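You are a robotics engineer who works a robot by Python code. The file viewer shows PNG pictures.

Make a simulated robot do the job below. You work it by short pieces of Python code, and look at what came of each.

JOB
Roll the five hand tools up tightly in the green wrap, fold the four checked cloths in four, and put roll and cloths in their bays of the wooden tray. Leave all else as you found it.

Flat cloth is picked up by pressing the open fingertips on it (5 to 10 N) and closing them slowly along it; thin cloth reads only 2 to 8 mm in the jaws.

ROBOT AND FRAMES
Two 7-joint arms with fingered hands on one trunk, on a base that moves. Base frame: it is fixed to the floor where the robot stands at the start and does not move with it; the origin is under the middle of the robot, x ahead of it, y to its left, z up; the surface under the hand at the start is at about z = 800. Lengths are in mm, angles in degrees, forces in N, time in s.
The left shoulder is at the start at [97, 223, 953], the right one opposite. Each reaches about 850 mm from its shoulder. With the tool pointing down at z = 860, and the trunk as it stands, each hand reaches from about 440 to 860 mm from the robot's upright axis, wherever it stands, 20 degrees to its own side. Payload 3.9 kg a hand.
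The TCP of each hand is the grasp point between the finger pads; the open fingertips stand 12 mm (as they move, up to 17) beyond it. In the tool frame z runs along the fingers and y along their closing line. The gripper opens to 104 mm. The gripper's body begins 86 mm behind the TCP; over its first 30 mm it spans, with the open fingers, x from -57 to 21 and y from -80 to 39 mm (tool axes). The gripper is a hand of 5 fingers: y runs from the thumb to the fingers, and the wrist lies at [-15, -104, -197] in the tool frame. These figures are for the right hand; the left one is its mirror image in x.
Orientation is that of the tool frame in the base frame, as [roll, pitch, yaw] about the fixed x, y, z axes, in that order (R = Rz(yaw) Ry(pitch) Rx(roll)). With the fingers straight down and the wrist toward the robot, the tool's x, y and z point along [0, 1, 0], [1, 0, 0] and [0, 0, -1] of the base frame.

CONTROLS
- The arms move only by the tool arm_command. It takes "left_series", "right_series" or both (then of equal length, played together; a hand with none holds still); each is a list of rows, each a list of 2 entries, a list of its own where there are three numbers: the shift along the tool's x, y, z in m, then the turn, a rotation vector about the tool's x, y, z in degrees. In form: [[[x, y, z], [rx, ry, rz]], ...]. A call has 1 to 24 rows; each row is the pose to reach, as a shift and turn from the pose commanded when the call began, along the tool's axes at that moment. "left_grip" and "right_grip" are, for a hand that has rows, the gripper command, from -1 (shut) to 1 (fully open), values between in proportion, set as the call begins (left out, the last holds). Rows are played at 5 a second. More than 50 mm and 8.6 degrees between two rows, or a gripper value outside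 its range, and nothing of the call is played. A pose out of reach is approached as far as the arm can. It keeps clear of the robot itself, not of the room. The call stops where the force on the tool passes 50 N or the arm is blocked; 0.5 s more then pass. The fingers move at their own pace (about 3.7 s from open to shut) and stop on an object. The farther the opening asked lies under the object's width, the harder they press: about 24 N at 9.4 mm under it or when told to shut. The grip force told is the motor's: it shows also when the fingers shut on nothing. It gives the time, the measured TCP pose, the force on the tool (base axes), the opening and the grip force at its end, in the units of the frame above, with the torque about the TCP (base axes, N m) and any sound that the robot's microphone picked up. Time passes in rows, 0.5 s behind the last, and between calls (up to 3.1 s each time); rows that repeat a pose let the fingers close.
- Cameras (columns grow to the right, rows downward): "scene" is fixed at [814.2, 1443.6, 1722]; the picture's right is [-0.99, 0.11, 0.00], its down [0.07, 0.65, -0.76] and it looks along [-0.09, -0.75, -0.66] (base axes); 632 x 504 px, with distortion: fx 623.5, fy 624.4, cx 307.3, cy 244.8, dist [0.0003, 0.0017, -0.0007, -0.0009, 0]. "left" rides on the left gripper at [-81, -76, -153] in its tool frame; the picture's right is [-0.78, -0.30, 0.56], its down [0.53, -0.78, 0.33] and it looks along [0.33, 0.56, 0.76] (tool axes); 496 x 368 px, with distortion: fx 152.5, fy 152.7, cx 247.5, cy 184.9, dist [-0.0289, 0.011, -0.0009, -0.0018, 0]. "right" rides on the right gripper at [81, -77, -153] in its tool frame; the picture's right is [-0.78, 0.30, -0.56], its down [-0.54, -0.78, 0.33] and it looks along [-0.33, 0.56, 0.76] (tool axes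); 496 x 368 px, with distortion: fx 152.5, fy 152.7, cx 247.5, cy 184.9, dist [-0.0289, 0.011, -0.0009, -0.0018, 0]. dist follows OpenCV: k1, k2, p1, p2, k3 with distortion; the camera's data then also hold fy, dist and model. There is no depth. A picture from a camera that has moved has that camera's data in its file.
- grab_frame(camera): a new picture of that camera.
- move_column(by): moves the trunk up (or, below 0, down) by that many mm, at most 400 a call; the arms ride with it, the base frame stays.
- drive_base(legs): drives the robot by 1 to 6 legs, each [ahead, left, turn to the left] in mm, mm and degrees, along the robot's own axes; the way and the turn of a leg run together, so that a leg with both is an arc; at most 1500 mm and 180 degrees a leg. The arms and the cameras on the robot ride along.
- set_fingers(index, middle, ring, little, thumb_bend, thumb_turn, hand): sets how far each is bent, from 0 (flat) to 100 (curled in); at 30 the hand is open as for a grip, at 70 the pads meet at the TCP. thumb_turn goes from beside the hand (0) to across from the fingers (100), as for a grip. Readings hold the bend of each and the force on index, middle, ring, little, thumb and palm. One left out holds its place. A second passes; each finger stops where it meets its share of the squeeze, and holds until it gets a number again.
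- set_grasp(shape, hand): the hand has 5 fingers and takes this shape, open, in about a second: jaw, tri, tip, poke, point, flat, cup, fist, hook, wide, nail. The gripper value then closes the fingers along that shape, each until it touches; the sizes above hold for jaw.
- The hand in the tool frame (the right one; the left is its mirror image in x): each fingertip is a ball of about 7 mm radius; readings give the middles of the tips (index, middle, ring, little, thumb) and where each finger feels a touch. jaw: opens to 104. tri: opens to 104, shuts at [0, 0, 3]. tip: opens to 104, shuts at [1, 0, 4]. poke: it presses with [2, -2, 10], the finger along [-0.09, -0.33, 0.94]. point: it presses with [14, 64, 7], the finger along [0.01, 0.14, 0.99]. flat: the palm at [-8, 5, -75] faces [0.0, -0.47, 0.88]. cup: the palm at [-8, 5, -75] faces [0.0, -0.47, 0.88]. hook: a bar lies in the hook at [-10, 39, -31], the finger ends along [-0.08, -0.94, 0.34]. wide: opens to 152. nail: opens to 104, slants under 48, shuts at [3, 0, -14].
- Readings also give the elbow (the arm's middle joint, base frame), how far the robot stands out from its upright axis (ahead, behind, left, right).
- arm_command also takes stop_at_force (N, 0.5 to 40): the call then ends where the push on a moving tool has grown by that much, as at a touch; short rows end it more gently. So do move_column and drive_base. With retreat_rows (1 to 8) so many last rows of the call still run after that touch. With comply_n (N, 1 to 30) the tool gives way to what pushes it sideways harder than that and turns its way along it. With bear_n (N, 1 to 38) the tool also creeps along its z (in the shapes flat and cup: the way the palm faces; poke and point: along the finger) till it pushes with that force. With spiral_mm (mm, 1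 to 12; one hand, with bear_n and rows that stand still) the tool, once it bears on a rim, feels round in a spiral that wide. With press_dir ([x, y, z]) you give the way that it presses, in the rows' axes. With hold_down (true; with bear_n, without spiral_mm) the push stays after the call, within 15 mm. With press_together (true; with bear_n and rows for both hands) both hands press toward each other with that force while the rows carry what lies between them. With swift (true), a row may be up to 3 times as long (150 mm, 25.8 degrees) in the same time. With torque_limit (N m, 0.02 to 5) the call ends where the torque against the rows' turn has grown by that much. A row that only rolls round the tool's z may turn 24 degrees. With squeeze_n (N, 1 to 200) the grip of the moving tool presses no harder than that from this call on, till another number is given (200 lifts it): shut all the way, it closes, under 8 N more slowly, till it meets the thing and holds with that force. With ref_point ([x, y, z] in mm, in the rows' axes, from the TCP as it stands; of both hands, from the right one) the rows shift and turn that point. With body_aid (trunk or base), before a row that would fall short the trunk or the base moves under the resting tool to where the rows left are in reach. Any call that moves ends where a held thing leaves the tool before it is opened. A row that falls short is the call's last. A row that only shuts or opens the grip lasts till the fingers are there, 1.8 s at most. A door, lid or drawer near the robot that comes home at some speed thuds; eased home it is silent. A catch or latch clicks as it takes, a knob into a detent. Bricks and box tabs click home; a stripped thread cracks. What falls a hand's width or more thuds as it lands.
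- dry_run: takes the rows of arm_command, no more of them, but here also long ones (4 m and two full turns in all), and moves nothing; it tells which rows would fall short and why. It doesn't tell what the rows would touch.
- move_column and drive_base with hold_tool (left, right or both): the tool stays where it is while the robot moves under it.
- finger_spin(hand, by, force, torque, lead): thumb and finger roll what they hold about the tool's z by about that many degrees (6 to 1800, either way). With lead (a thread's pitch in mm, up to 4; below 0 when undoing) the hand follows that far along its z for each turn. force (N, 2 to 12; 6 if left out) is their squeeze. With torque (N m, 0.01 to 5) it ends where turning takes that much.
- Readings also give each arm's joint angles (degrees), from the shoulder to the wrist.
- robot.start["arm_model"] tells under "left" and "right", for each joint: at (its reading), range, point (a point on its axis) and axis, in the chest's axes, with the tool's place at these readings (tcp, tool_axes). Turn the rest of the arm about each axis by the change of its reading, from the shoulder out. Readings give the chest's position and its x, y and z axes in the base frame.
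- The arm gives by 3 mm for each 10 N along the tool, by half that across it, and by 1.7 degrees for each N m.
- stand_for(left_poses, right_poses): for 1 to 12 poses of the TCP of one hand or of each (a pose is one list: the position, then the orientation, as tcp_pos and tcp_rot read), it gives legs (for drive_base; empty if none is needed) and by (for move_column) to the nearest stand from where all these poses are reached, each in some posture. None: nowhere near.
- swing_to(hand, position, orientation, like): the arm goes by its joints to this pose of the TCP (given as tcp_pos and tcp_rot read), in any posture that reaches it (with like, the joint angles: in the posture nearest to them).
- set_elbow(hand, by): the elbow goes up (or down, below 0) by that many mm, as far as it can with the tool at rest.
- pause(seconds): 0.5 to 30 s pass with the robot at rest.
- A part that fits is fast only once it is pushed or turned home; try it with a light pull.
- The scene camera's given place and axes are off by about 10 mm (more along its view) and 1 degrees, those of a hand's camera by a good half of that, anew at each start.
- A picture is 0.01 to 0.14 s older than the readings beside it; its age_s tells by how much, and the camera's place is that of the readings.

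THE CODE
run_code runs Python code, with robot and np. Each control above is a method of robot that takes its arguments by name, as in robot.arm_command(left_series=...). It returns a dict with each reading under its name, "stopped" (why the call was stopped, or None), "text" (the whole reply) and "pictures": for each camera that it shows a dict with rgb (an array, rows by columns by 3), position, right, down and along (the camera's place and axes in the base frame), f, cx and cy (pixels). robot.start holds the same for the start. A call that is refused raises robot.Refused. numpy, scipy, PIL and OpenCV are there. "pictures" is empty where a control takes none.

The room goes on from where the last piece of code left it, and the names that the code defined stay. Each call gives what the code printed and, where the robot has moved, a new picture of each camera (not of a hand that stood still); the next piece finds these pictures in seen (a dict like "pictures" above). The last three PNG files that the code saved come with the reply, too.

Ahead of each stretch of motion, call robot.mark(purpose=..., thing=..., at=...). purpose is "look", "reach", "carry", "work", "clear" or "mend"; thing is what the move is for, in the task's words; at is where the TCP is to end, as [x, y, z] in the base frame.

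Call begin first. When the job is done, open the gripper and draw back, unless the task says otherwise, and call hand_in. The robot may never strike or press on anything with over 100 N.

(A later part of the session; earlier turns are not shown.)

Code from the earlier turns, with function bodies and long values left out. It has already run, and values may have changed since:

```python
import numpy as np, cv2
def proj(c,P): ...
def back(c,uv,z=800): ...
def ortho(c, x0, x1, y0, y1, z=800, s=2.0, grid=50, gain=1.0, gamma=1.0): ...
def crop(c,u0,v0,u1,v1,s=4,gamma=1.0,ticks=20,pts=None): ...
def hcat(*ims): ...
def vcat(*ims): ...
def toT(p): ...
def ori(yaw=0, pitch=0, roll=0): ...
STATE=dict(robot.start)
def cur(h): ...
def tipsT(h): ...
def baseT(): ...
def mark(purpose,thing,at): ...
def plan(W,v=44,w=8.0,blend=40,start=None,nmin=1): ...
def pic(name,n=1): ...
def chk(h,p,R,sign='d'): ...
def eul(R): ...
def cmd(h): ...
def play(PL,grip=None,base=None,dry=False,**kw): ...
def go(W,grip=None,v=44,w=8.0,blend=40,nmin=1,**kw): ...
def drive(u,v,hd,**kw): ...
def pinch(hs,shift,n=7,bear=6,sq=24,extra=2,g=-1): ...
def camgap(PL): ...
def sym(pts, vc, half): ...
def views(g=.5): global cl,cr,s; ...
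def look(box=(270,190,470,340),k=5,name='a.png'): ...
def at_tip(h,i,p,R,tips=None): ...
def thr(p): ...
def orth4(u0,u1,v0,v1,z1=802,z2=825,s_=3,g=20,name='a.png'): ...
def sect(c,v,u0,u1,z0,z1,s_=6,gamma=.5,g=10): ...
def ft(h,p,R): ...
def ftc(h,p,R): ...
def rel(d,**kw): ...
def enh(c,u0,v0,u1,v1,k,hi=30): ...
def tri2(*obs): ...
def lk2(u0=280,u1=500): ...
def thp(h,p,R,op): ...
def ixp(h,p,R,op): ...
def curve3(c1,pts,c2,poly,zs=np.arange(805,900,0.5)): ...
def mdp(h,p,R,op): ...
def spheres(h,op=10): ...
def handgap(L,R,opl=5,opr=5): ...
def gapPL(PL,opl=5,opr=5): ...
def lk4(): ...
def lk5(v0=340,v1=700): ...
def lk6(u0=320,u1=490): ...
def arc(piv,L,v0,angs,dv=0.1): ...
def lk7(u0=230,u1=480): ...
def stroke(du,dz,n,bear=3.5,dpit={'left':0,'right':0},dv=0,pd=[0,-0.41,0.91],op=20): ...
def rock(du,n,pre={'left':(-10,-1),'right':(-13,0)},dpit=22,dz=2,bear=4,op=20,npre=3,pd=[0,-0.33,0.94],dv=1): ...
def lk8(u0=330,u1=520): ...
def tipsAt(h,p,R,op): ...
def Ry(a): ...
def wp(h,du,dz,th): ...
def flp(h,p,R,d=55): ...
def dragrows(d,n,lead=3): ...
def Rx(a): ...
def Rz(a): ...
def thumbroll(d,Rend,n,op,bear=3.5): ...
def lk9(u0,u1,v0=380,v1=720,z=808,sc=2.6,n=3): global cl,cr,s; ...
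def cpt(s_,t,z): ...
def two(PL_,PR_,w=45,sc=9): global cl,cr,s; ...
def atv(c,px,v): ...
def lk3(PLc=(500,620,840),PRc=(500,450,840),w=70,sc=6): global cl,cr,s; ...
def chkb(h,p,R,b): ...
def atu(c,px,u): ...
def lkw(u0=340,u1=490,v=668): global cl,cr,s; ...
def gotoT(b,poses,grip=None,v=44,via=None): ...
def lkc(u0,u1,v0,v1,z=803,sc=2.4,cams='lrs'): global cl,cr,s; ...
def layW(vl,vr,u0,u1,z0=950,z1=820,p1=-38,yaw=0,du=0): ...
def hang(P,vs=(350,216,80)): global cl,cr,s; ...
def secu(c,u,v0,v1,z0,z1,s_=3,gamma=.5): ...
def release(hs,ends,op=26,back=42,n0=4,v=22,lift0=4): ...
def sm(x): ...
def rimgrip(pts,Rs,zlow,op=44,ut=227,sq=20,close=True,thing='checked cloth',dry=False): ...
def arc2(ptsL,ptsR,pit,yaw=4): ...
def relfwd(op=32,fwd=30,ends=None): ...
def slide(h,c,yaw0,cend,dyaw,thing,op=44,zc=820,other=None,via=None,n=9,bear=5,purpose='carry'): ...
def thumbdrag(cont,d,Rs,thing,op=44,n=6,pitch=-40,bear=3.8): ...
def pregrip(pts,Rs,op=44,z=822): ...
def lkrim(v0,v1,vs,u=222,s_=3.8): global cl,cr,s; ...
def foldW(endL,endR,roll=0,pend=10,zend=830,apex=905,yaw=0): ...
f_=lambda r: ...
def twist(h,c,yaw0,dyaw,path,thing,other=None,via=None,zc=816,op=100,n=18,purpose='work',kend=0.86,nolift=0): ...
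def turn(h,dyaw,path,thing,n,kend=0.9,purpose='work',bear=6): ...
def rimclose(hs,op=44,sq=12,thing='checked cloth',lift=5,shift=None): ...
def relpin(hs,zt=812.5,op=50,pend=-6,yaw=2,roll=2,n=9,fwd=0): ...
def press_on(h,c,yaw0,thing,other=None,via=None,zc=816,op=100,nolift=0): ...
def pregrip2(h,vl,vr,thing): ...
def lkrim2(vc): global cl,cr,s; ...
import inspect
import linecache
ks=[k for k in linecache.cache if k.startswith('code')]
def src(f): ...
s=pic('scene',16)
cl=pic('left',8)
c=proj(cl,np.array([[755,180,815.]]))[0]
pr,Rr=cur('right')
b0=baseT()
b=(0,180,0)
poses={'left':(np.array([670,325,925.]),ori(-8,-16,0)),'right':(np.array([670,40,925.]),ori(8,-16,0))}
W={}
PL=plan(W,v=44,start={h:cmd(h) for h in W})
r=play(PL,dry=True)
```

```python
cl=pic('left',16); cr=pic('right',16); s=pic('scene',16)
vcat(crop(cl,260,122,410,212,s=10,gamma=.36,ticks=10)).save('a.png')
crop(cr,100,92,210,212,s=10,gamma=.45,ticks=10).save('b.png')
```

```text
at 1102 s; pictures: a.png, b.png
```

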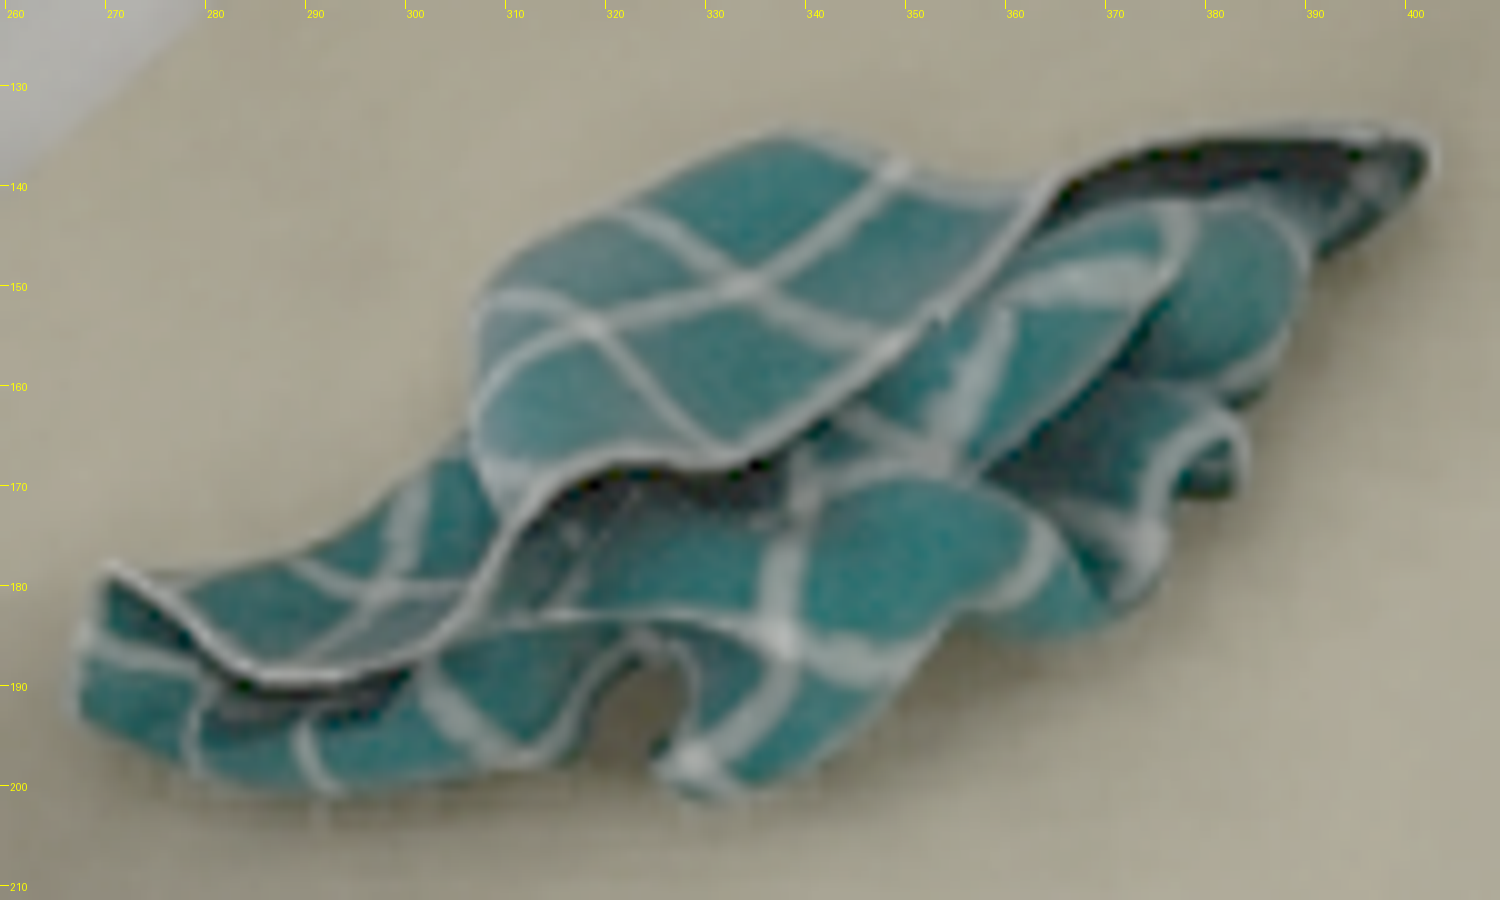

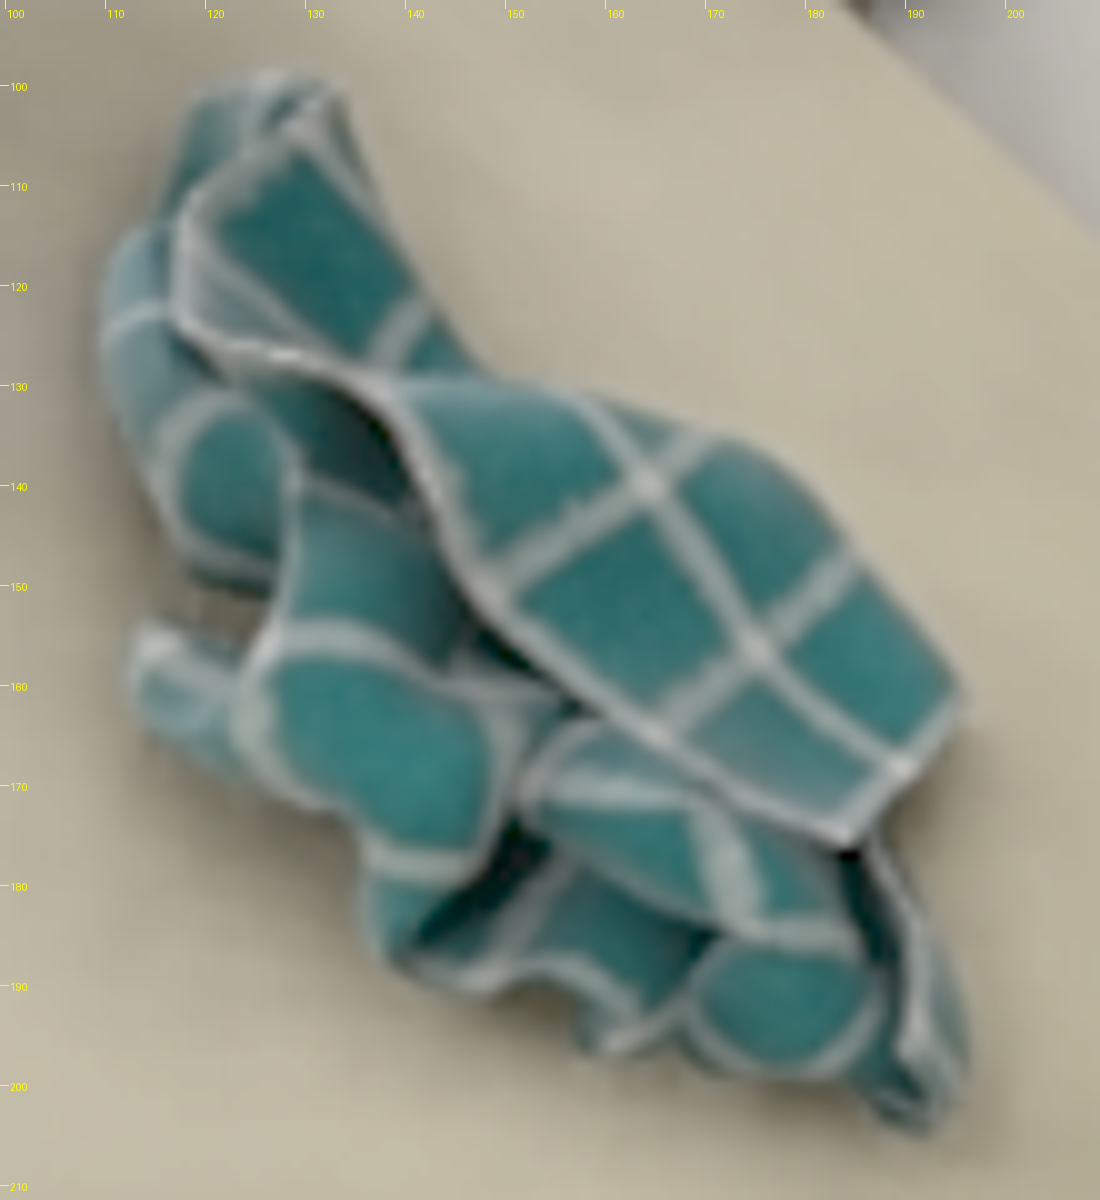

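```python
pairs={'A':((363.5,140.5),(184.3,175.5)),'h1':((347.8,156.3),(166,165.3)),'h2':((332,167.3),(149,151.3)),'h3':((312,171.5),(137.5,130)),'x11':((334,150.3),(175,156.7)),'x21':((318.5,154),(164.3,139.7)),'a1':((348.8,138.5),(189.5,168)),
'h4':((305,184),(118,123.5)),'h5':((287,189.5),(118,112)),'h6':((270.5,178.3),(131,101.5)),'C':((328,198),(114.5,156)),'D':((397,135.5),(190.5,196.5)),'x':((337.5,185),(126,156))}
P3={}
for k,(a,b) in pairs.items():
    P3[k]=tri2((cl,*a),(cr,*b)); print(k,P3[k], proj(s,np.array([P3[k][0]])).round(1))
s0=s
print(tri2((cl,270.5,178.3),(s,248.3,156.8)), tri2((cl,267.3,193),(s,246,171.5)), tri2((cl,268,185),(s,247.3,163.5)), tri2((cl,279,198.5),(s,256,172.5)), tri2((cl,292,200.5),(s,268,169)), tri2((cl,312,197.5),(s,277.5,164.5)),tri2((cl,328,198),(s,287.7,160.3)))
```

```text
A (array([730.5, 133. , 839.8]), [0.1, 0.1]) [[286.  133.1]]
h1 (array([726.6, 164.5, 837.2]), [0.0, 0.0]) [[284.6 139.7]]
h2 (array([722.9, 194.2, 843.7]), [0.1, 0.1]) [[283.1 143.2]]
h3 (array([727.9, 221.7, 859.2]), [0.7, 0.7]) [[278.6 143.2]]
x11 (array([754.4, 167.2, 837.2]), [0.3, 0.3]) [[274.7 139. ]]
x21 (array([752. , 193.2, 855.5]), [0.2, 0.2]) [[272.8 138.1]]
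a1 (array([756.4, 137. , 835.3]), [0.5, 0.5]) [[276.8 134.2]]
h4 (array([718.2, 242.2, 856.5]), [0.3, 0.3]) [[280.1 148.4]]
h5 (array([746.9, 269.8, 842.7]), [2.0, 2.0]) [[267.2 156.9]]
h6 (array([787.1, 282.1, 847.3]), [2.4, 2.4]) [[251.3 156. ]]
C (array([702.6, 227.2, 812.6]), [0.4, 0.4]) [[287.5 160.2]]
D (array([708.1, 103.6, 832.8]), [0.6, 0.6]) [[296.2 131.1]]
x (array([697.3, 207.6, 835.8]), [0.4, 0.4]) [[291.  149.4]]
(array([795.3, 282.7, 843.9]), [0.3, 0.3]) (array([795.6, 309.8, 815.6]), [0.6, 0.6]) (array([795.2, 296.4, 832.5]), [0.8, 0.8]) (array([772. , 296. , 806.3]), [0.3, 0.3]) (array([744.4, 276.5, 809.5]), [0.3, 0.3]) (array([726.3, 245. , 806.4]), [0.0, 0.0]) (array([702.5, 227.3, 812.7]), [0.6, 0.6])
at 1102 s; pictures: none, as the robot has not moved
```

```python
def dens(P,n=200):
    P=np.array(P,float); d=np.r_[0,np.cumsum(np.linalg.norm(np.diff(P,axis=0),axis=1))]; t=np.linspace(0,d[-1],n)
    return np.c_[np.interp(t,d,P[:,0]),np.interp(t,d,P[:,1])]
LP=dens([(332,167.3),(322,167.5),(316,169),(312,171.5),(308,178),(305,184),(299,187.5),(293,189),(287,189.5),(282,187),(277,182),(270.5,178.3),(268,185),(267.3,193)],40)
RP=dens([(149,151.3),(144,141),(140.5,134),(137.5,130),(130,127.5),(123,126),(118,123.5),(117.5,117),(118,112),(124,107),(129,103.5),(131,101.5),(133,100),(127,99),(120,101)],400)
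SP=dens([(283,143),(282,140),(280.5,145),(280,149),(276,153.5),(272,156.5),(268,158),(264,158),(260,157),(256,156),(252,156.3),(248.3,157),(247.3,163.5),(246,171.5)],400)
def dist2poly(p,Q): return np.min(np.linalg.norm(Q-p,axis=1))
o=np.array(cl['position'],float); out=[]
for a in LP:
    q=np.asarray(back(cl,a,700.)).ravel(); zs=np.arange(803,875,.5); X=o+(q-o)*((o[2]-zs)/(o[2]-700))[:,None]
    pr_=proj(cr,X); ps=proj(s,X)
    e=[dist2poly(p,RP)**2+dist2poly(p2,SP)**2 for p,p2 in zip(pr_,ps)]
    i=int(np.argmin(e)); out.append(X[i]); 
out=np.array(out); d=np.r_[0,np.cumsum(np.linalg.norm(np.diff(out,axis=0),axis=1))]
for a,p,x in zip(LP,out,d): print(a.round(0),p.round(0),round(x+64))
```

```text
[332. 167.] [723. 194. 844.] 64
[330. 167.] [723. 197. 847.] 69
[327. 167.] [722. 200. 850.] 73
[325. 167.] [722. 203. 854.] 78
[323. 167.] [723. 206. 856.] 81
[321. 168.] [724. 209. 858.] 85
[318. 168.] [724. 212. 860.] 89
[316. 169.] [718. 217. 868.] 100
[314. 170.] [719. 220. 867.] 103
[312. 171.] [721. 223. 866.] 107
[311. 173.] [721. 226. 864.] 111
[310. 175.] [722. 229. 862.] 114
[308. 177.] [721. 232. 860.] 118
[307. 179.] [762. 229. 812.] 180
[306. 181.] [720. 238. 858.] 243
[305. 183.] [718. 241. 857.] 247
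[304. 185.] [721. 244. 854.] 252
[302. 186.] [725. 247. 850.] 259
[300. 187.] [731. 251. 843.] 268
[298. 188.] [739. 254. 835.] 280
[295. 188.] [736. 258. 842.] 288
[293. 189.] [740. 261. 840.] 294
[291. 189.] [743. 264. 839.] 299
[288. 189.] [746. 268. 838.] 304
[286. 189.] [749. 271. 839.] 308
[284. 188.] [753. 272. 841.] 312
[282. 187.] [757. 274. 842.] 317
[280. 185.] [762. 275. 843.] 322
[279. 184.] [766. 275. 844.] 327
[277. 182.] [771. 276. 846.] 332
[275. 181.] [777. 278. 846.] 337
[273. 180.] [782. 280. 847.] 343
[271. 179.] [788. 281. 848.] 349
[270. 180.] [790. 285. 846.] 354
[269. 182.] [796. 290. 838.] 365
[268. 184.] [793. 293. 838.] 370
[268. 186.] [792. 297. 834.] 375
[268. 188.] [793. 301. 829.] 381
[268. 191.] [792. 305. 824.] 387
[267. 193.] [794. 309. 818.] 396
at 1102 s; pictures: none, as the robot has not moved
```

```python
import cv2
from PIL import Image, ImageDraw
def samp(c,X):
    p=proj(c,X.reshape(-1,3)).reshape(X.shape[:2]+(2,)).astype(np.float32)
    g=(np.asarray(c['rgb'],np.float32)/255)**.45
    return cv2.remap(g[...,0],p[...,0],p[...,1],cv2.INTER_CUBIC)
def sweep(cs,u0,u1,v0,v1,zs,w=13):
    U,V=np.meshgrid(np.arange(u1,u0,-1.),np.arange(v1,v0,-1.),indexing='ij'); S=[]
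    for z in zs:
        X=np.dstack([U,V,np.full_like(U,z)]); I=[samp(c,X) for c in cs]
        G=lambda a: cv2.GaussianBlur(a,(0,0),w/3)
        N=[i-G(i) for i in I]
        S.append(G(N[0]*N[1])/np.sqrt(G(N[0]**2)*G(N[1]**2)+1e-7))
    S=np.array(S); return U,V,np.array(zs)[S.argmax(0)],S.max(0)
U,V,Z,Q=sweep([cl,cr],670,810,90,310,np.arange(802,868,1.))
print('   ',' '.join('%4d'%v for v in V[0,::10]))
for i in range(0,len(U),7): print(int(U[i,0]),' '.join('%4d'%z if q>.7 else '   .' for z,q in zip(Z[i,::10],Q[i,::10])))
print(cl['position'],cr['position'])
hcat(ortho(cl,680,800,90,260,z=835,s=4.4,gamma=.4,grid=20),ortho(cr,680,800,90,260,z=835,s=4.4,gamma=.45,grid=20)).save('a.png')
```

```text
310  300  290  280  270  260  250  240  230  220  210  200  190  180  170  160  150  140  130  120  110  100
810    .    .    .    .    .    .    .    .    .    .    .    .  835    .  808    .    .    .    .    .    .    .
803    .    .    .    .    .    .    .    .    .    .    .    .  839    .    .    .    .    .    .    .    .    .
796    .    .    .    .    .  829  823    .    .    .    .    .  845  845  842  839  836  833    .    .    .    .
789  815    .  827    .    .  831  828  826    .    .    .    .    .  849  845  843  840  836    .    .    .    .
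782  813    .  828    .    .  829  826  829    .  815  814    .    .  849  844  843  841  836  835    .    .    .
775  813    .    .    .  844  828  826    .  840    .  851    .    .  851  843  842  838  837  837    .    .    .
768    .    .    .    .  844  826  825    .  847    .  852    .  855    .  841  840  837  837    .    .    .    .
761    .    .    .    .  840    .    .    .    .  854  854  856  856  844  840  838  836  836    .    .    .    .
754    .    .    .    .  839  837    .    .    .    .  856  857  855  844  839  837  836  836    .    .    .    .
747    .    .    .    .  838  838    .    .    .  855  856  856  852  843  837  837  835    .    .    .    .    .
740    .    .    .    .    .    .    .    .    .    .    .    .  851  838  837  837  837    .    .    .    .  821
733    .    .    .    .    .    .  865    .    .    .  859    .  847  839  838  838  839    .    .    .    .    .
726    .    .    .    .    .    .    .  810  836  861  862    .  845  842  840  839  840  840  839  840  839    .
719    .    .    .    .    .    .    .    .  837  862  862    .  847  846  834  841  841  839  836    .  838    .
712    .    .    .    .    .    .    .    .    .    .    .  849  851  856  834  840  841  839  837    .    .    .
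705    .    .    .    .    .    .    .    .  813    .    .  840    .  861    .  838  825    .  810  810    .  808
698    .    .    .    .    .    .    .    .  812  812    .  836  837  865    .    .  820    .  810    .    .    .
691    .    .    .    .    .    .    .    .    .  812    .  831  822  826    .    .  819    .    .    .    .    .
684    .    .    .    .    .    .    .    .    .    .    .    .  822    .    .  813    .    .    .    .    .    .
677    .    .    .    .    .    .    .    .    .    .    .    .  823    .  811  813    .    .    .    .    .    .
[ 556.   258.7 1045.6] [ 551.1  101.8 1045.8]
at 1102 s; pictures: a.png
```

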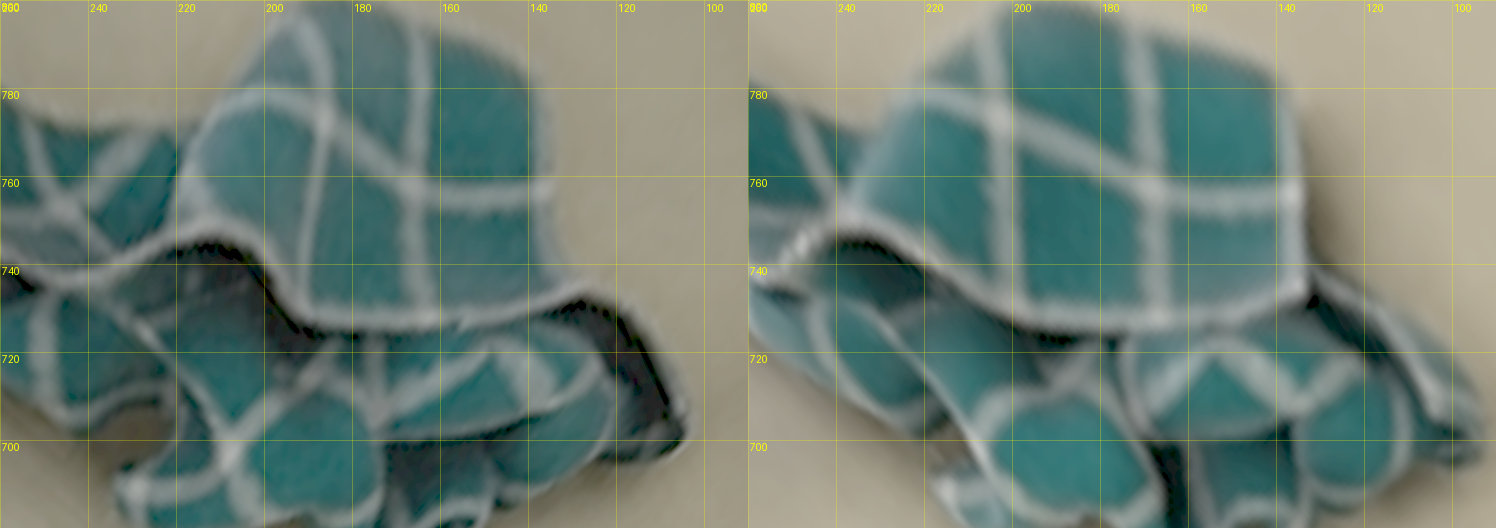

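```python
Ra=ori(2,-46,0)
print(f_(chk('right',*thp('right',(748,211,846),Ra,44))), f_(chk('right',*thp('right',(750,150,862),Ra,44))))
W={'right':[thp('right',(660,130,892),ori(6,-32,0),44),thp('right',(680,205,866),Ra,44),thp('right',(698,211,856),Ra,44)],
   'left':[(np.array([660,420,945.]),ori(-22,-12,0))]}
PL=plan(W,v=34,blend=25,start={h:cmd(h) for h in W}); g=gapPL(PL,46,46); print(g); r=play(PL,dry=True)
if 'every row is in reach' in r['text'] and g[0]>15:
    mark('reach','corner of the teal checked cloth',PL['right'][-1][0]); play(PL)
    print(tipsT('right'))
    cl=pic('left',8); cr=pic('right',8); s=pic('scene',8)
    vcat(hcat(secu(cr,724,110,290,810,900,s_=4,gamma=.45),secu(cl,724,110,290,810,900,s_=4,gamma=.4)),crop(s,235,115,330,180,s=9,gamma=.45,ticks=0)).save('a.png')
```

```text
(22, [76, -1, -94, 48, -16, -48, 104]) (33, [78, 10, -94, 59, -14, -48, 103])
(np.float64(95.2), 34, 34)
dry 8 every row is in reach
left fingertips at the last pose, as now bent (base frame): [[776.0, 171.0, 948.0], [787.0, 184.0, 948.0], [797.0, 196.0, 952.0], [806.0, 210.0, 964.0], [734.0, 214.0, 936.0]]
right fingertips at the last pose, as now bent (base frame): [[771.0, -22.0, 899.0], [766.0, -38.0, 899.0], [759.0, -53.0, 902.0], [748.0, -65.0, 912.0], [728.0, -16.0, 856.0]]
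right T [716.8 210.7 880.4] ypr [  2.4 -45.8  -0.1] F [-2.  -0.  -1.5] gap 46.2 gf 0.0 ff [0.1, 0.0, 0.0, 0.1, 0.0, 0.1] q [ 52.  -0. -51.  68. -35. -48.  69.]
left T [659.  419.5 945.4] ypr [-21.9 -12.1   0.1] F [ 0.2 -0.3  0.1] gap 45.1 gf 0.0 ff [0.0, 0.0, 0.1, 0.0, 0.1, 0.1] q [ 78.  47. -64.  84.  66. -54.  14.]
[[739.7 218.  898.8]
 [740.7 201.7 898.8]
 [738.1 184.4 901.3]
 [733.  169.1 912.1]
 [697.5 210.2 856.7]]
at 1105 s; pictures: scene, right, left, a.png
```

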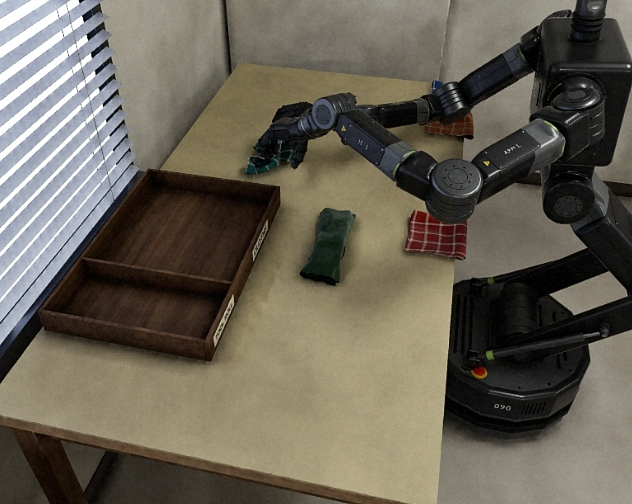

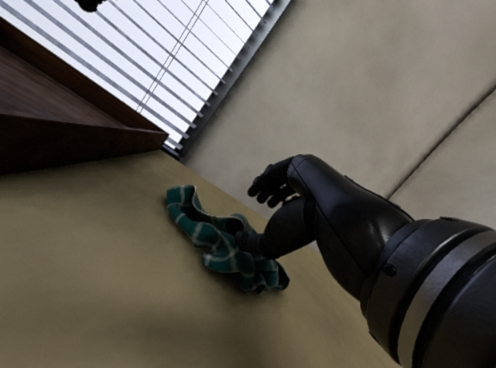

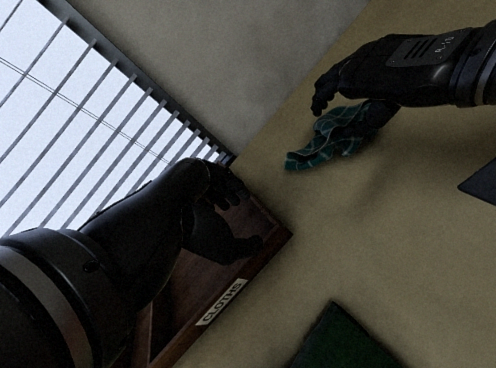

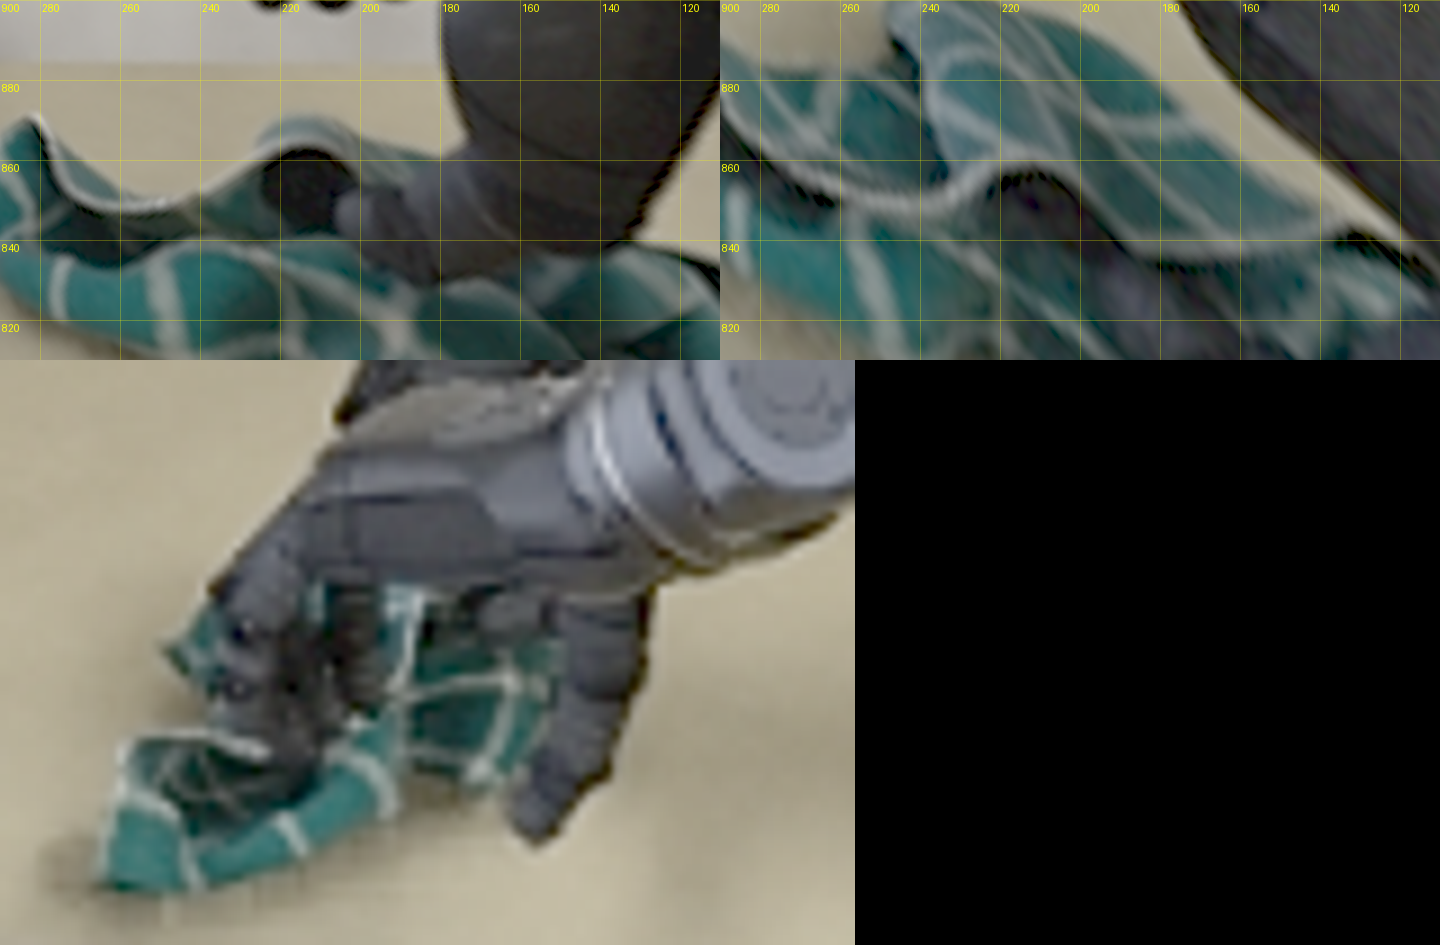

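```python
print(toT(STATE['right_elbow']))
W={'right':[thp('right',P,Ra,44) for P in ((716,214,849),(732,214,847.5),(747,212,847),(750,196,854),(751,175,859),(752,156,860))]}
PL=plan(W,v=11,blend=6,start={'right':cmd('right')}); r=play(PL,dry=True)
if 'every row is in reach' in r['text'] and toT(STATE['right_elbow'])[2]>890:
    mark('reach','corner of the teal checked cloth',PL['right'][-1][0]); play(PL)
    print(tipsT('right'),toT(STATE['right_elbow']))
    cl=pic('left',8); cr=pic('right',8); s=pic('scene',8)
    vcat(hcat(secu(cr,730,90,270,810,900,s_=4,gamma=.45),secu(cl,730,90,270,810,900,s_=4,gamma=.4)),hcat(ortho(cl,680,820,90,300,z=850,s=3.4,gamma=.4,grid=20),crop(s,235,115,330,180,s=7,gamma=.45,ticks=0))).save('a.png')
```

```text
[289.5 -26.9 907. ]
dry 12 every row is in reach
right fingertips at the last pose, as now bent (base frame): [[805.0, -91.0, 903.0], [800.0, -107.0, 903.0], [793.0, -122.0, 906.0], [782.0, -134.0, 916.0], [762.0, -85.0, 860.0]]
right T [769.9 155.8 884.4] ypr [  2.4 -45.8  -0.1] F [-1.4 -0.2 -2. ] gap 46.2 gf 0.1 ff [0.0, 0.0, 0.0, 0.1, 0.0, 0.0] q [ 62.   6. -61.  59. -27. -42.  79.]
[[792.9 163.1 902.8]
 [793.9 146.8 902.8]
 [791.3 129.5 905.3]
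 [786.2 114.2 916.1]
 [750.7 155.3 860.7]] [321.4 -63.8 953. ]
at 1108 s; pictures: scene, right, a.png
```

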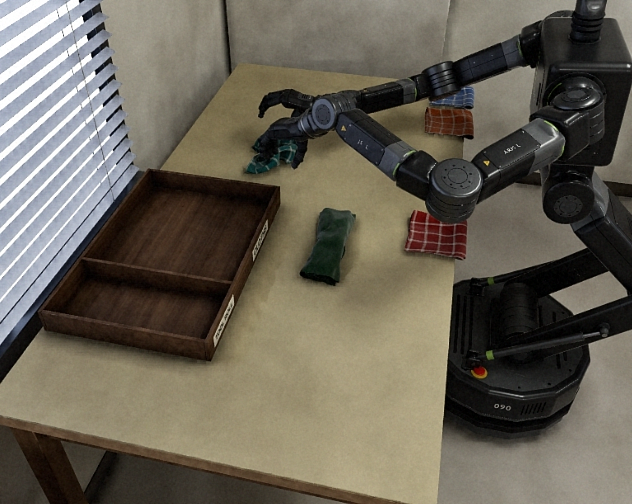

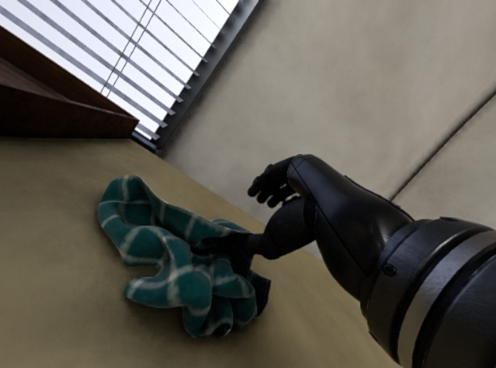

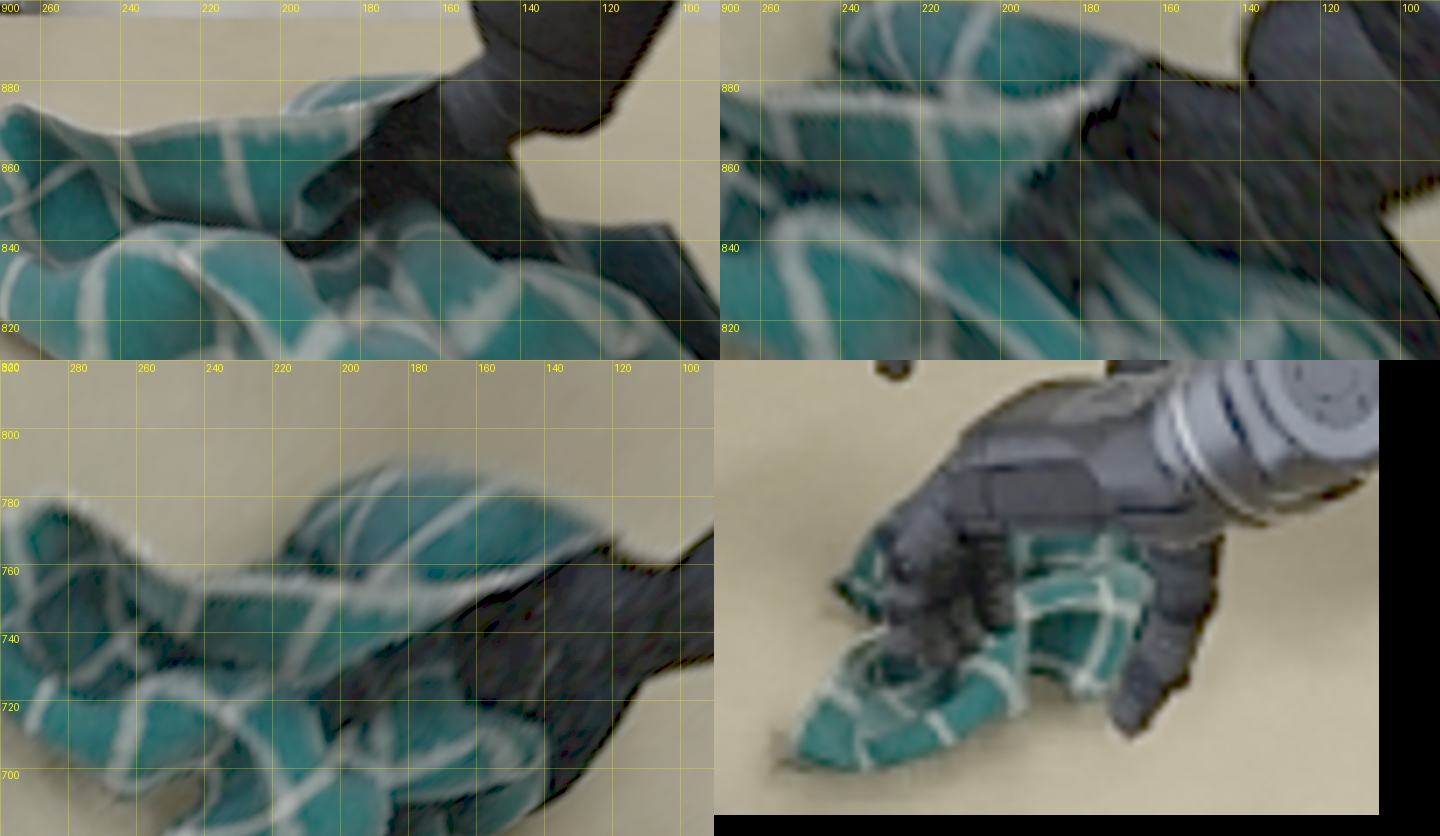

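```python
cl=pic('left',16); cr=pic('right',16)
crop(cr,90,165,290,340,s=7,gamma=.38,ticks=10).save('a.png')
crop(cl,280,90,400,180,s=12,gamma=.33,ticks=10).save('b.png')
```

```text
at 1108 s; pictures: a.png, b.png
```

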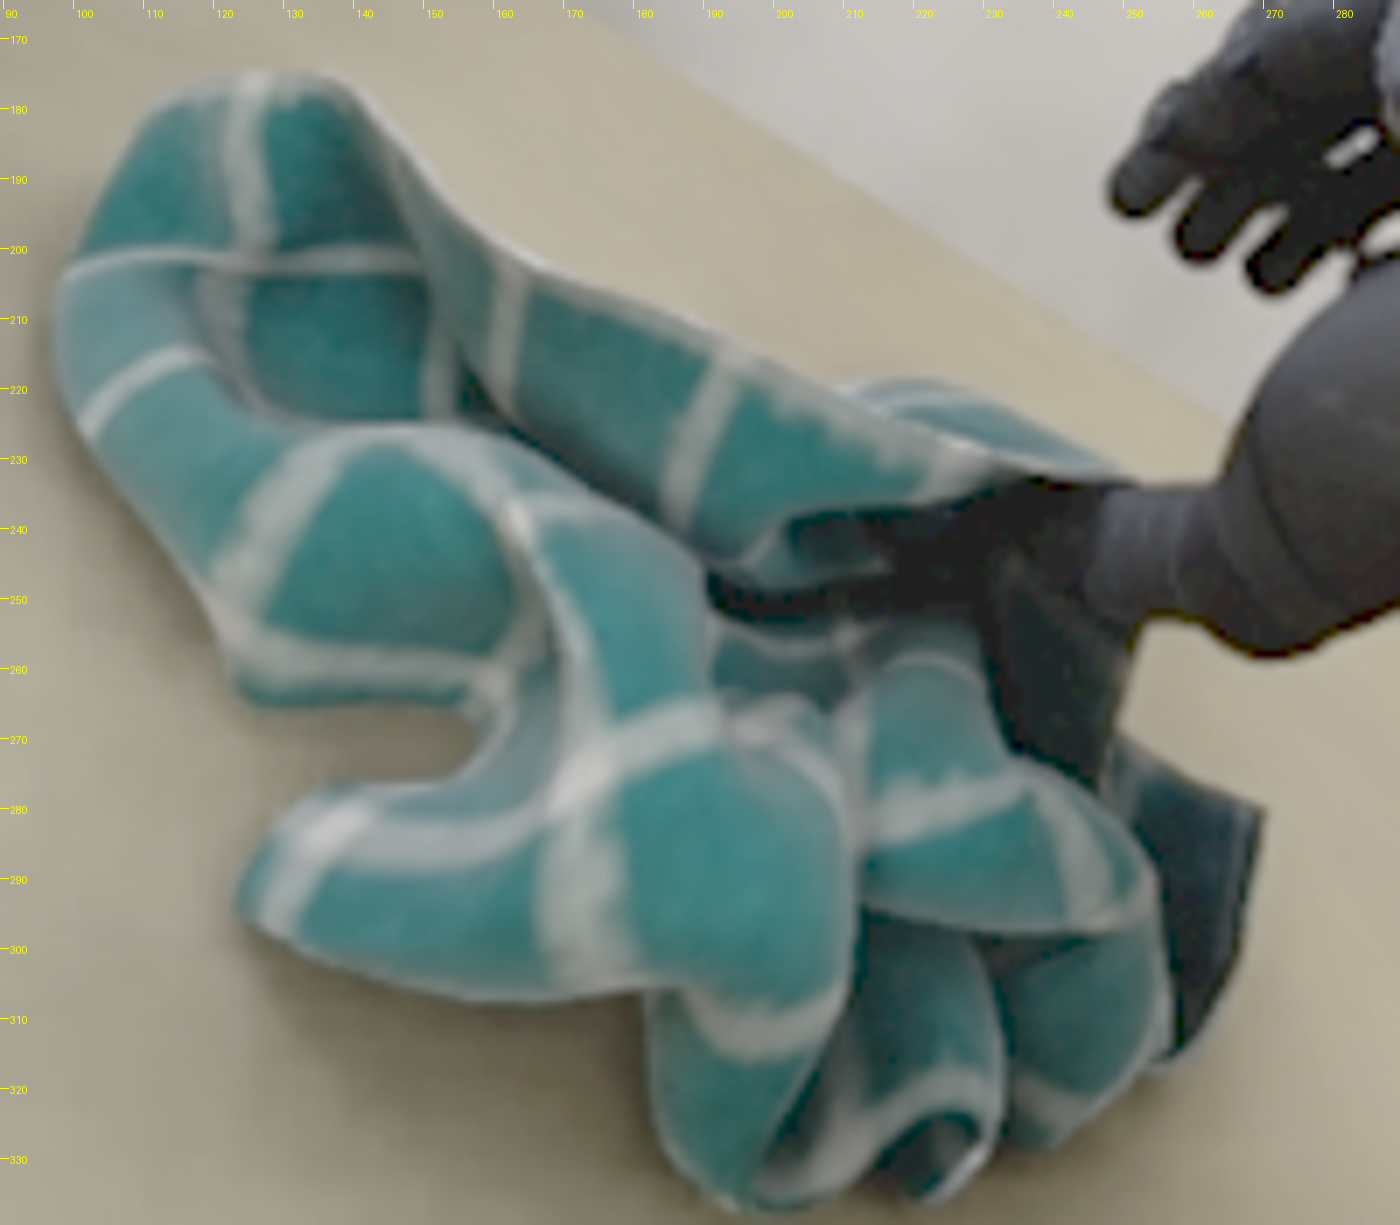

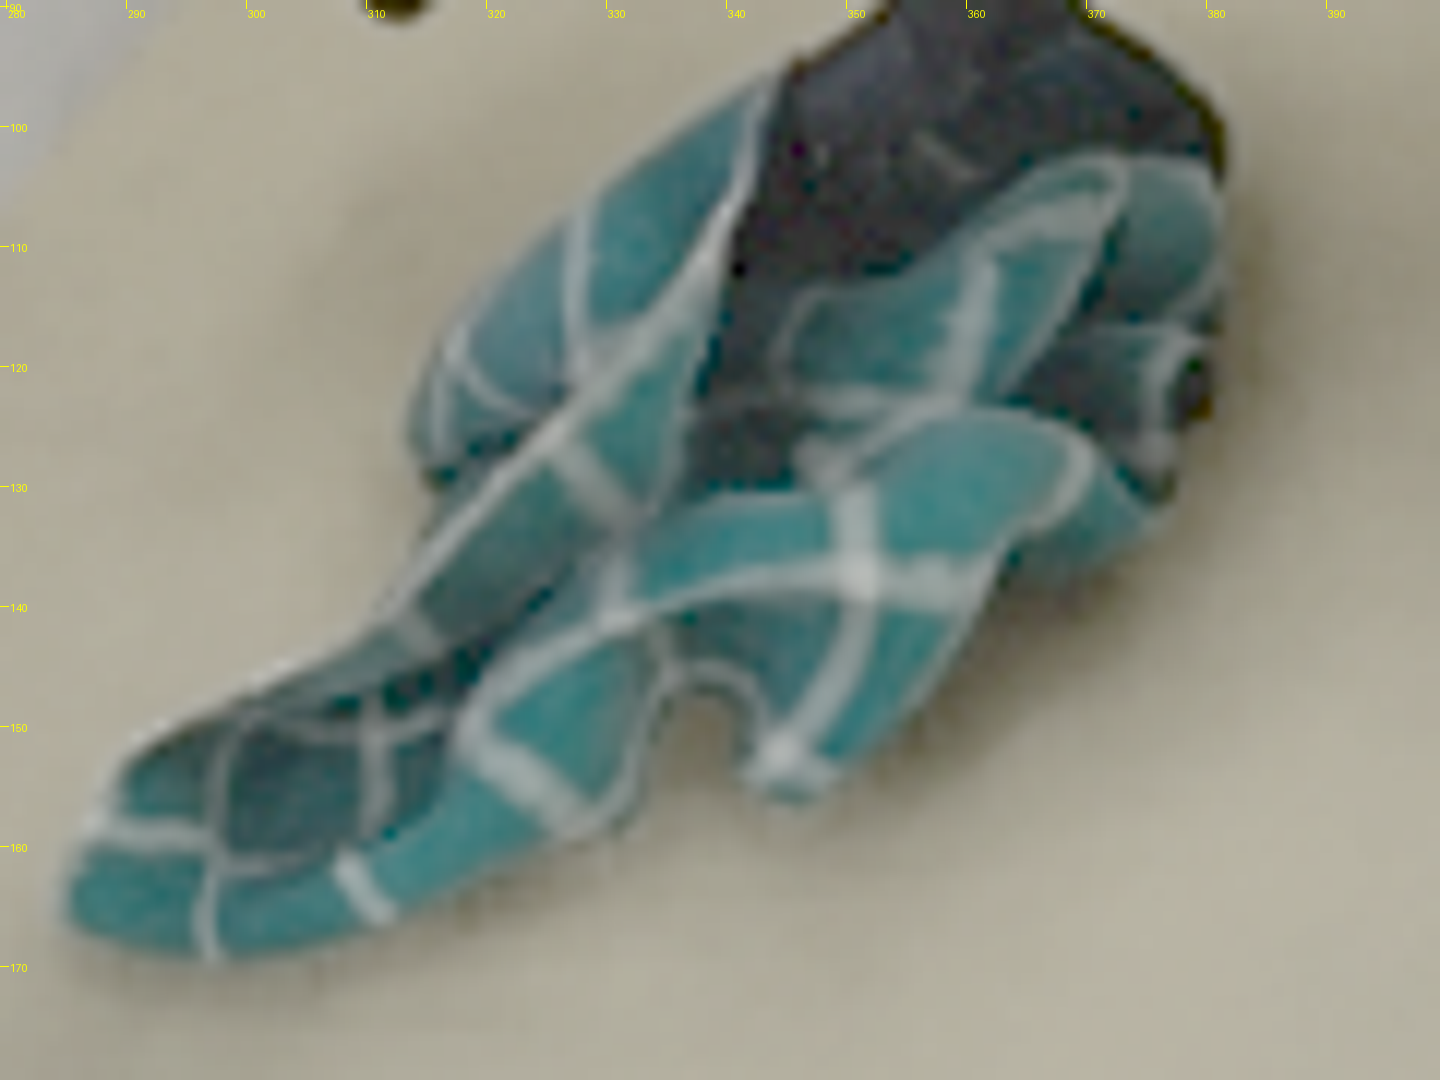

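```python
s=pic('scene',12)
pairs={'h7':((286.5,158.5),(125,176.5)),'x71':((297,160),(126,202)),'x61':((299.5,150),(150,202.5)),'h5':((311.5,140.5),(164,203.5)),'h4':((325,125.5),(194,214.5)),'h3':((336,113),(227,231)),'t':((297,168),(99,204)),'x62':((310.5,150.5),(152,224))}
for k,(a,b) in pairs.items():
    P3[k]=tri2((cl,*a),(cr,*b)); print(k,P3[k], proj(s,np.array([P3[k][0]])).round(1))
o=np.array(cr['position'],float)
LP=dens([(311.5,140.5),(305,144),(299,147),(292,150),(289.5,153),(287,158),(285,164),(287,167.5)],400)
for a in [(160,201),(152,193),(146,185),(140,178.5),(133,176),(125,176),(117,178),(110,184)]:
    q=np.asarray(back(cr,a,700.)).ravel(); zs=np.arange(815,875,.25); X=o+(q-o)*((o[2]-zs)/(o[2]-700))[:,None]
    e=[dist2poly(p,LP) for p in proj(cl,X)]; i=int(np.argmin(e)); print(a,X[i].round(0),round(e[i],1),proj(s,X[i][None]).round(1))
crop(s,238,140,288,180,s=20,gamma=.45,ticks=5).save('a.png')
```

```text
h7 (array([788.7, 293.7, 837.1]), [0.1, 0.1]) [[249.7 161.6]]
x71 (array([783. , 277.8, 813.8]), [0.1, 0.1]) [[253.9 166. ]]
x61 (array([788.3, 257.4, 824. ]), [0.0, 0.0]) [[254.  158.6]]
h5 (array([754.7, 241.5, 850.2]), [0.6, 0.6]) [[267.2 148.7]]
h4 (array([739.8, 212.8, 864. ]), [0.0, 0.0]) [[275.1 139.5]]
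h3 (array([743.7, 176.3, 861.8]), [2.4, 2.4]) [[277.3 133.3]]
t (array([770.2, 293.6, 807.9]), [1.4, 1.4]) [[256.9 171.7]]
x62 (array([776.2, 241.2, 808.2]), [0.2, 0.2]) [[260.3 160.9]]
(160, 201) [757. 246. 850.] 0.0 [[265.8 149.6]]
(152, 193) [775. 259. 843.] 0.0 [[258.2 153.4]]
(146, 185) [790. 272. 840.] 0.0 [[251.5 156.2]]
(140, 178.5) [782. 278. 848.] 0.0 [[253.6 155.4]]
(133, 176) [783. 286. 845.] 0.1 [[252.3 157.6]]
(125, 176) [786. 293. 839.] 0.0 [[250.5 160.9]]
(117, 178) [790. 300. 830.] 0.1 [[248.7 165. ]]
(110, 184) [793. 304. 818.] 0.0 [[247.5 169.5]]
at 1108 s; pictures: a.png
```

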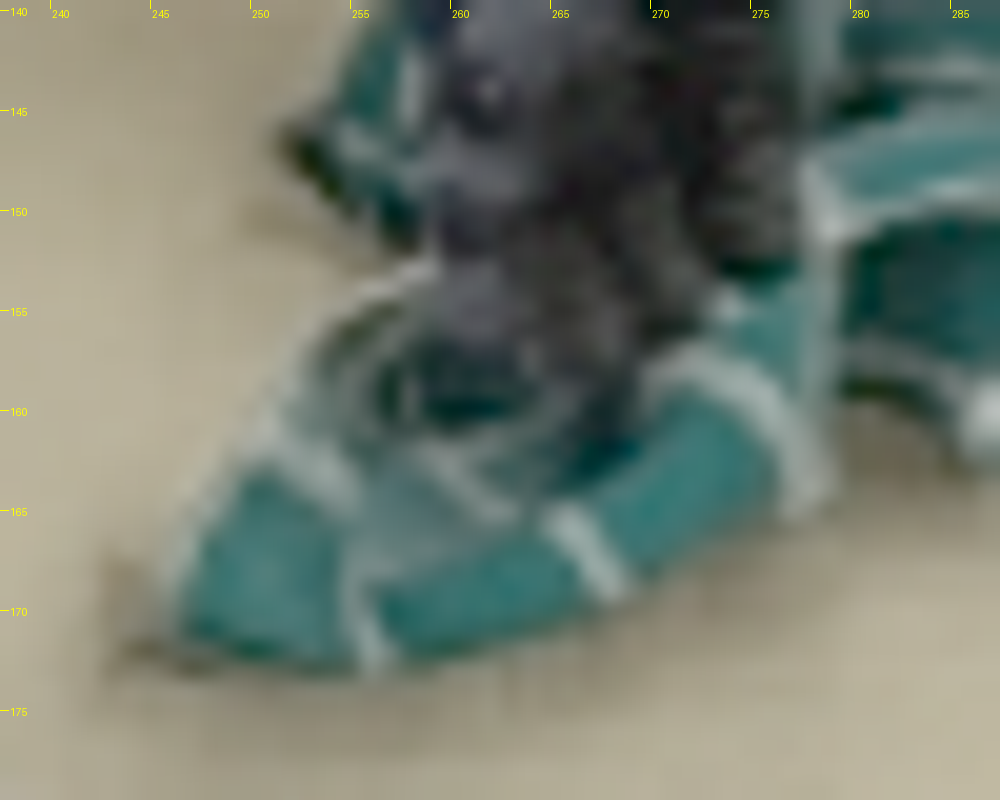

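```python
for pt in (-20,-26,-32):
    for rl in (-15,-24): print(pt,rl,f_(chk('left',*thp('left',(777,284,825),ori(0,pt,rl),44))))
Rb=ori(0,-28,-22)
W={'left':[thp('left',(728,318,880),ori(-6,-24,-16),44),thp('left',(762,290,842),Rb,44),thp('left',(773,285,828),Rb,44)]}
PL=plan(W,v=26,blend=14,start={'left':cmd('left')}); g=gapPL({'left':PL['left'],'right':[cmd('right')]*len(PL['left'])},46,46); print(g); r=play(PL,dry=True)
p,R=PL['left'][-1]; print('wrist',p+R@np.array([15,-104,-197.]),'heel',p+R@np.array([57,-60,-115.]))
if 'every row is in reach' in r['text'] and g[0]>15:
    mark('reach','second corner of the teal checked cloth',PL['left'][-1][0]); play(PL)
    print(tipsT('left'))
    cl=pic('left',10); cr=pic('right',10); s=pic('scene',8)
    vcat(hcat(crop(cl,205,160,345,290,s=5,gamma=.36,ticks=10),crop(cr,70,130,200,270,s=5,gamma=.4,ticks=10)),crop(s,225,115,330,190,s=7,gamma=.45,ticks=0)).save('a.png')
```

```text
-20 -15 (28, [71, 6, -45, 30, 40, -29, 21])
-20 -24 (22, [70, 2, -22, 25, 47, -30, -5])
-26 -15 (36, [79, 14, -88, 39, 40, -17, 61])
-26 -24 (32, [67, 9, -44, 34, 58, -21, 6])
-32 -15 (39, [77, 16, -89, 44, 11, -16, 88])
-32 -24 (37, [69, 15, -64, 39, 54, -9, 27])
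(np.float64(19.1), 34, 34)
dry 10 every row is in reach
left fingertips at the last pose, as now bent (base frame): [[871.0, 10.0, 858.0], [878.0, 24.0, 853.0], [885.0, 39.0, 851.0], [890.0, 58.0, 856.0], [822.0, 32.0, 828.0]]
wrist [623.3 374.1 951.9] heel [705.2 382.3 891.6]
left T [797.4 285.3 845.3] ypr [ -0.3 -27.9 -21.8] F [-0.3  0.   0.6] gap 45.1 gf 0.1 ff [0.1, 0.1, 0.0, 0.1, 0.1, 0.0] q [ 69.  15. -61.  43.  47. -18.  33.]
[[824.9 277.9 858. ]
 [827.8 294.3 852.3]
 [830.  310.1 850.8]
 [828.6 329.7 855.9]
 [771.1 284.2 827.9]]
at 1111 s; pictures: scene, left, a.png
```

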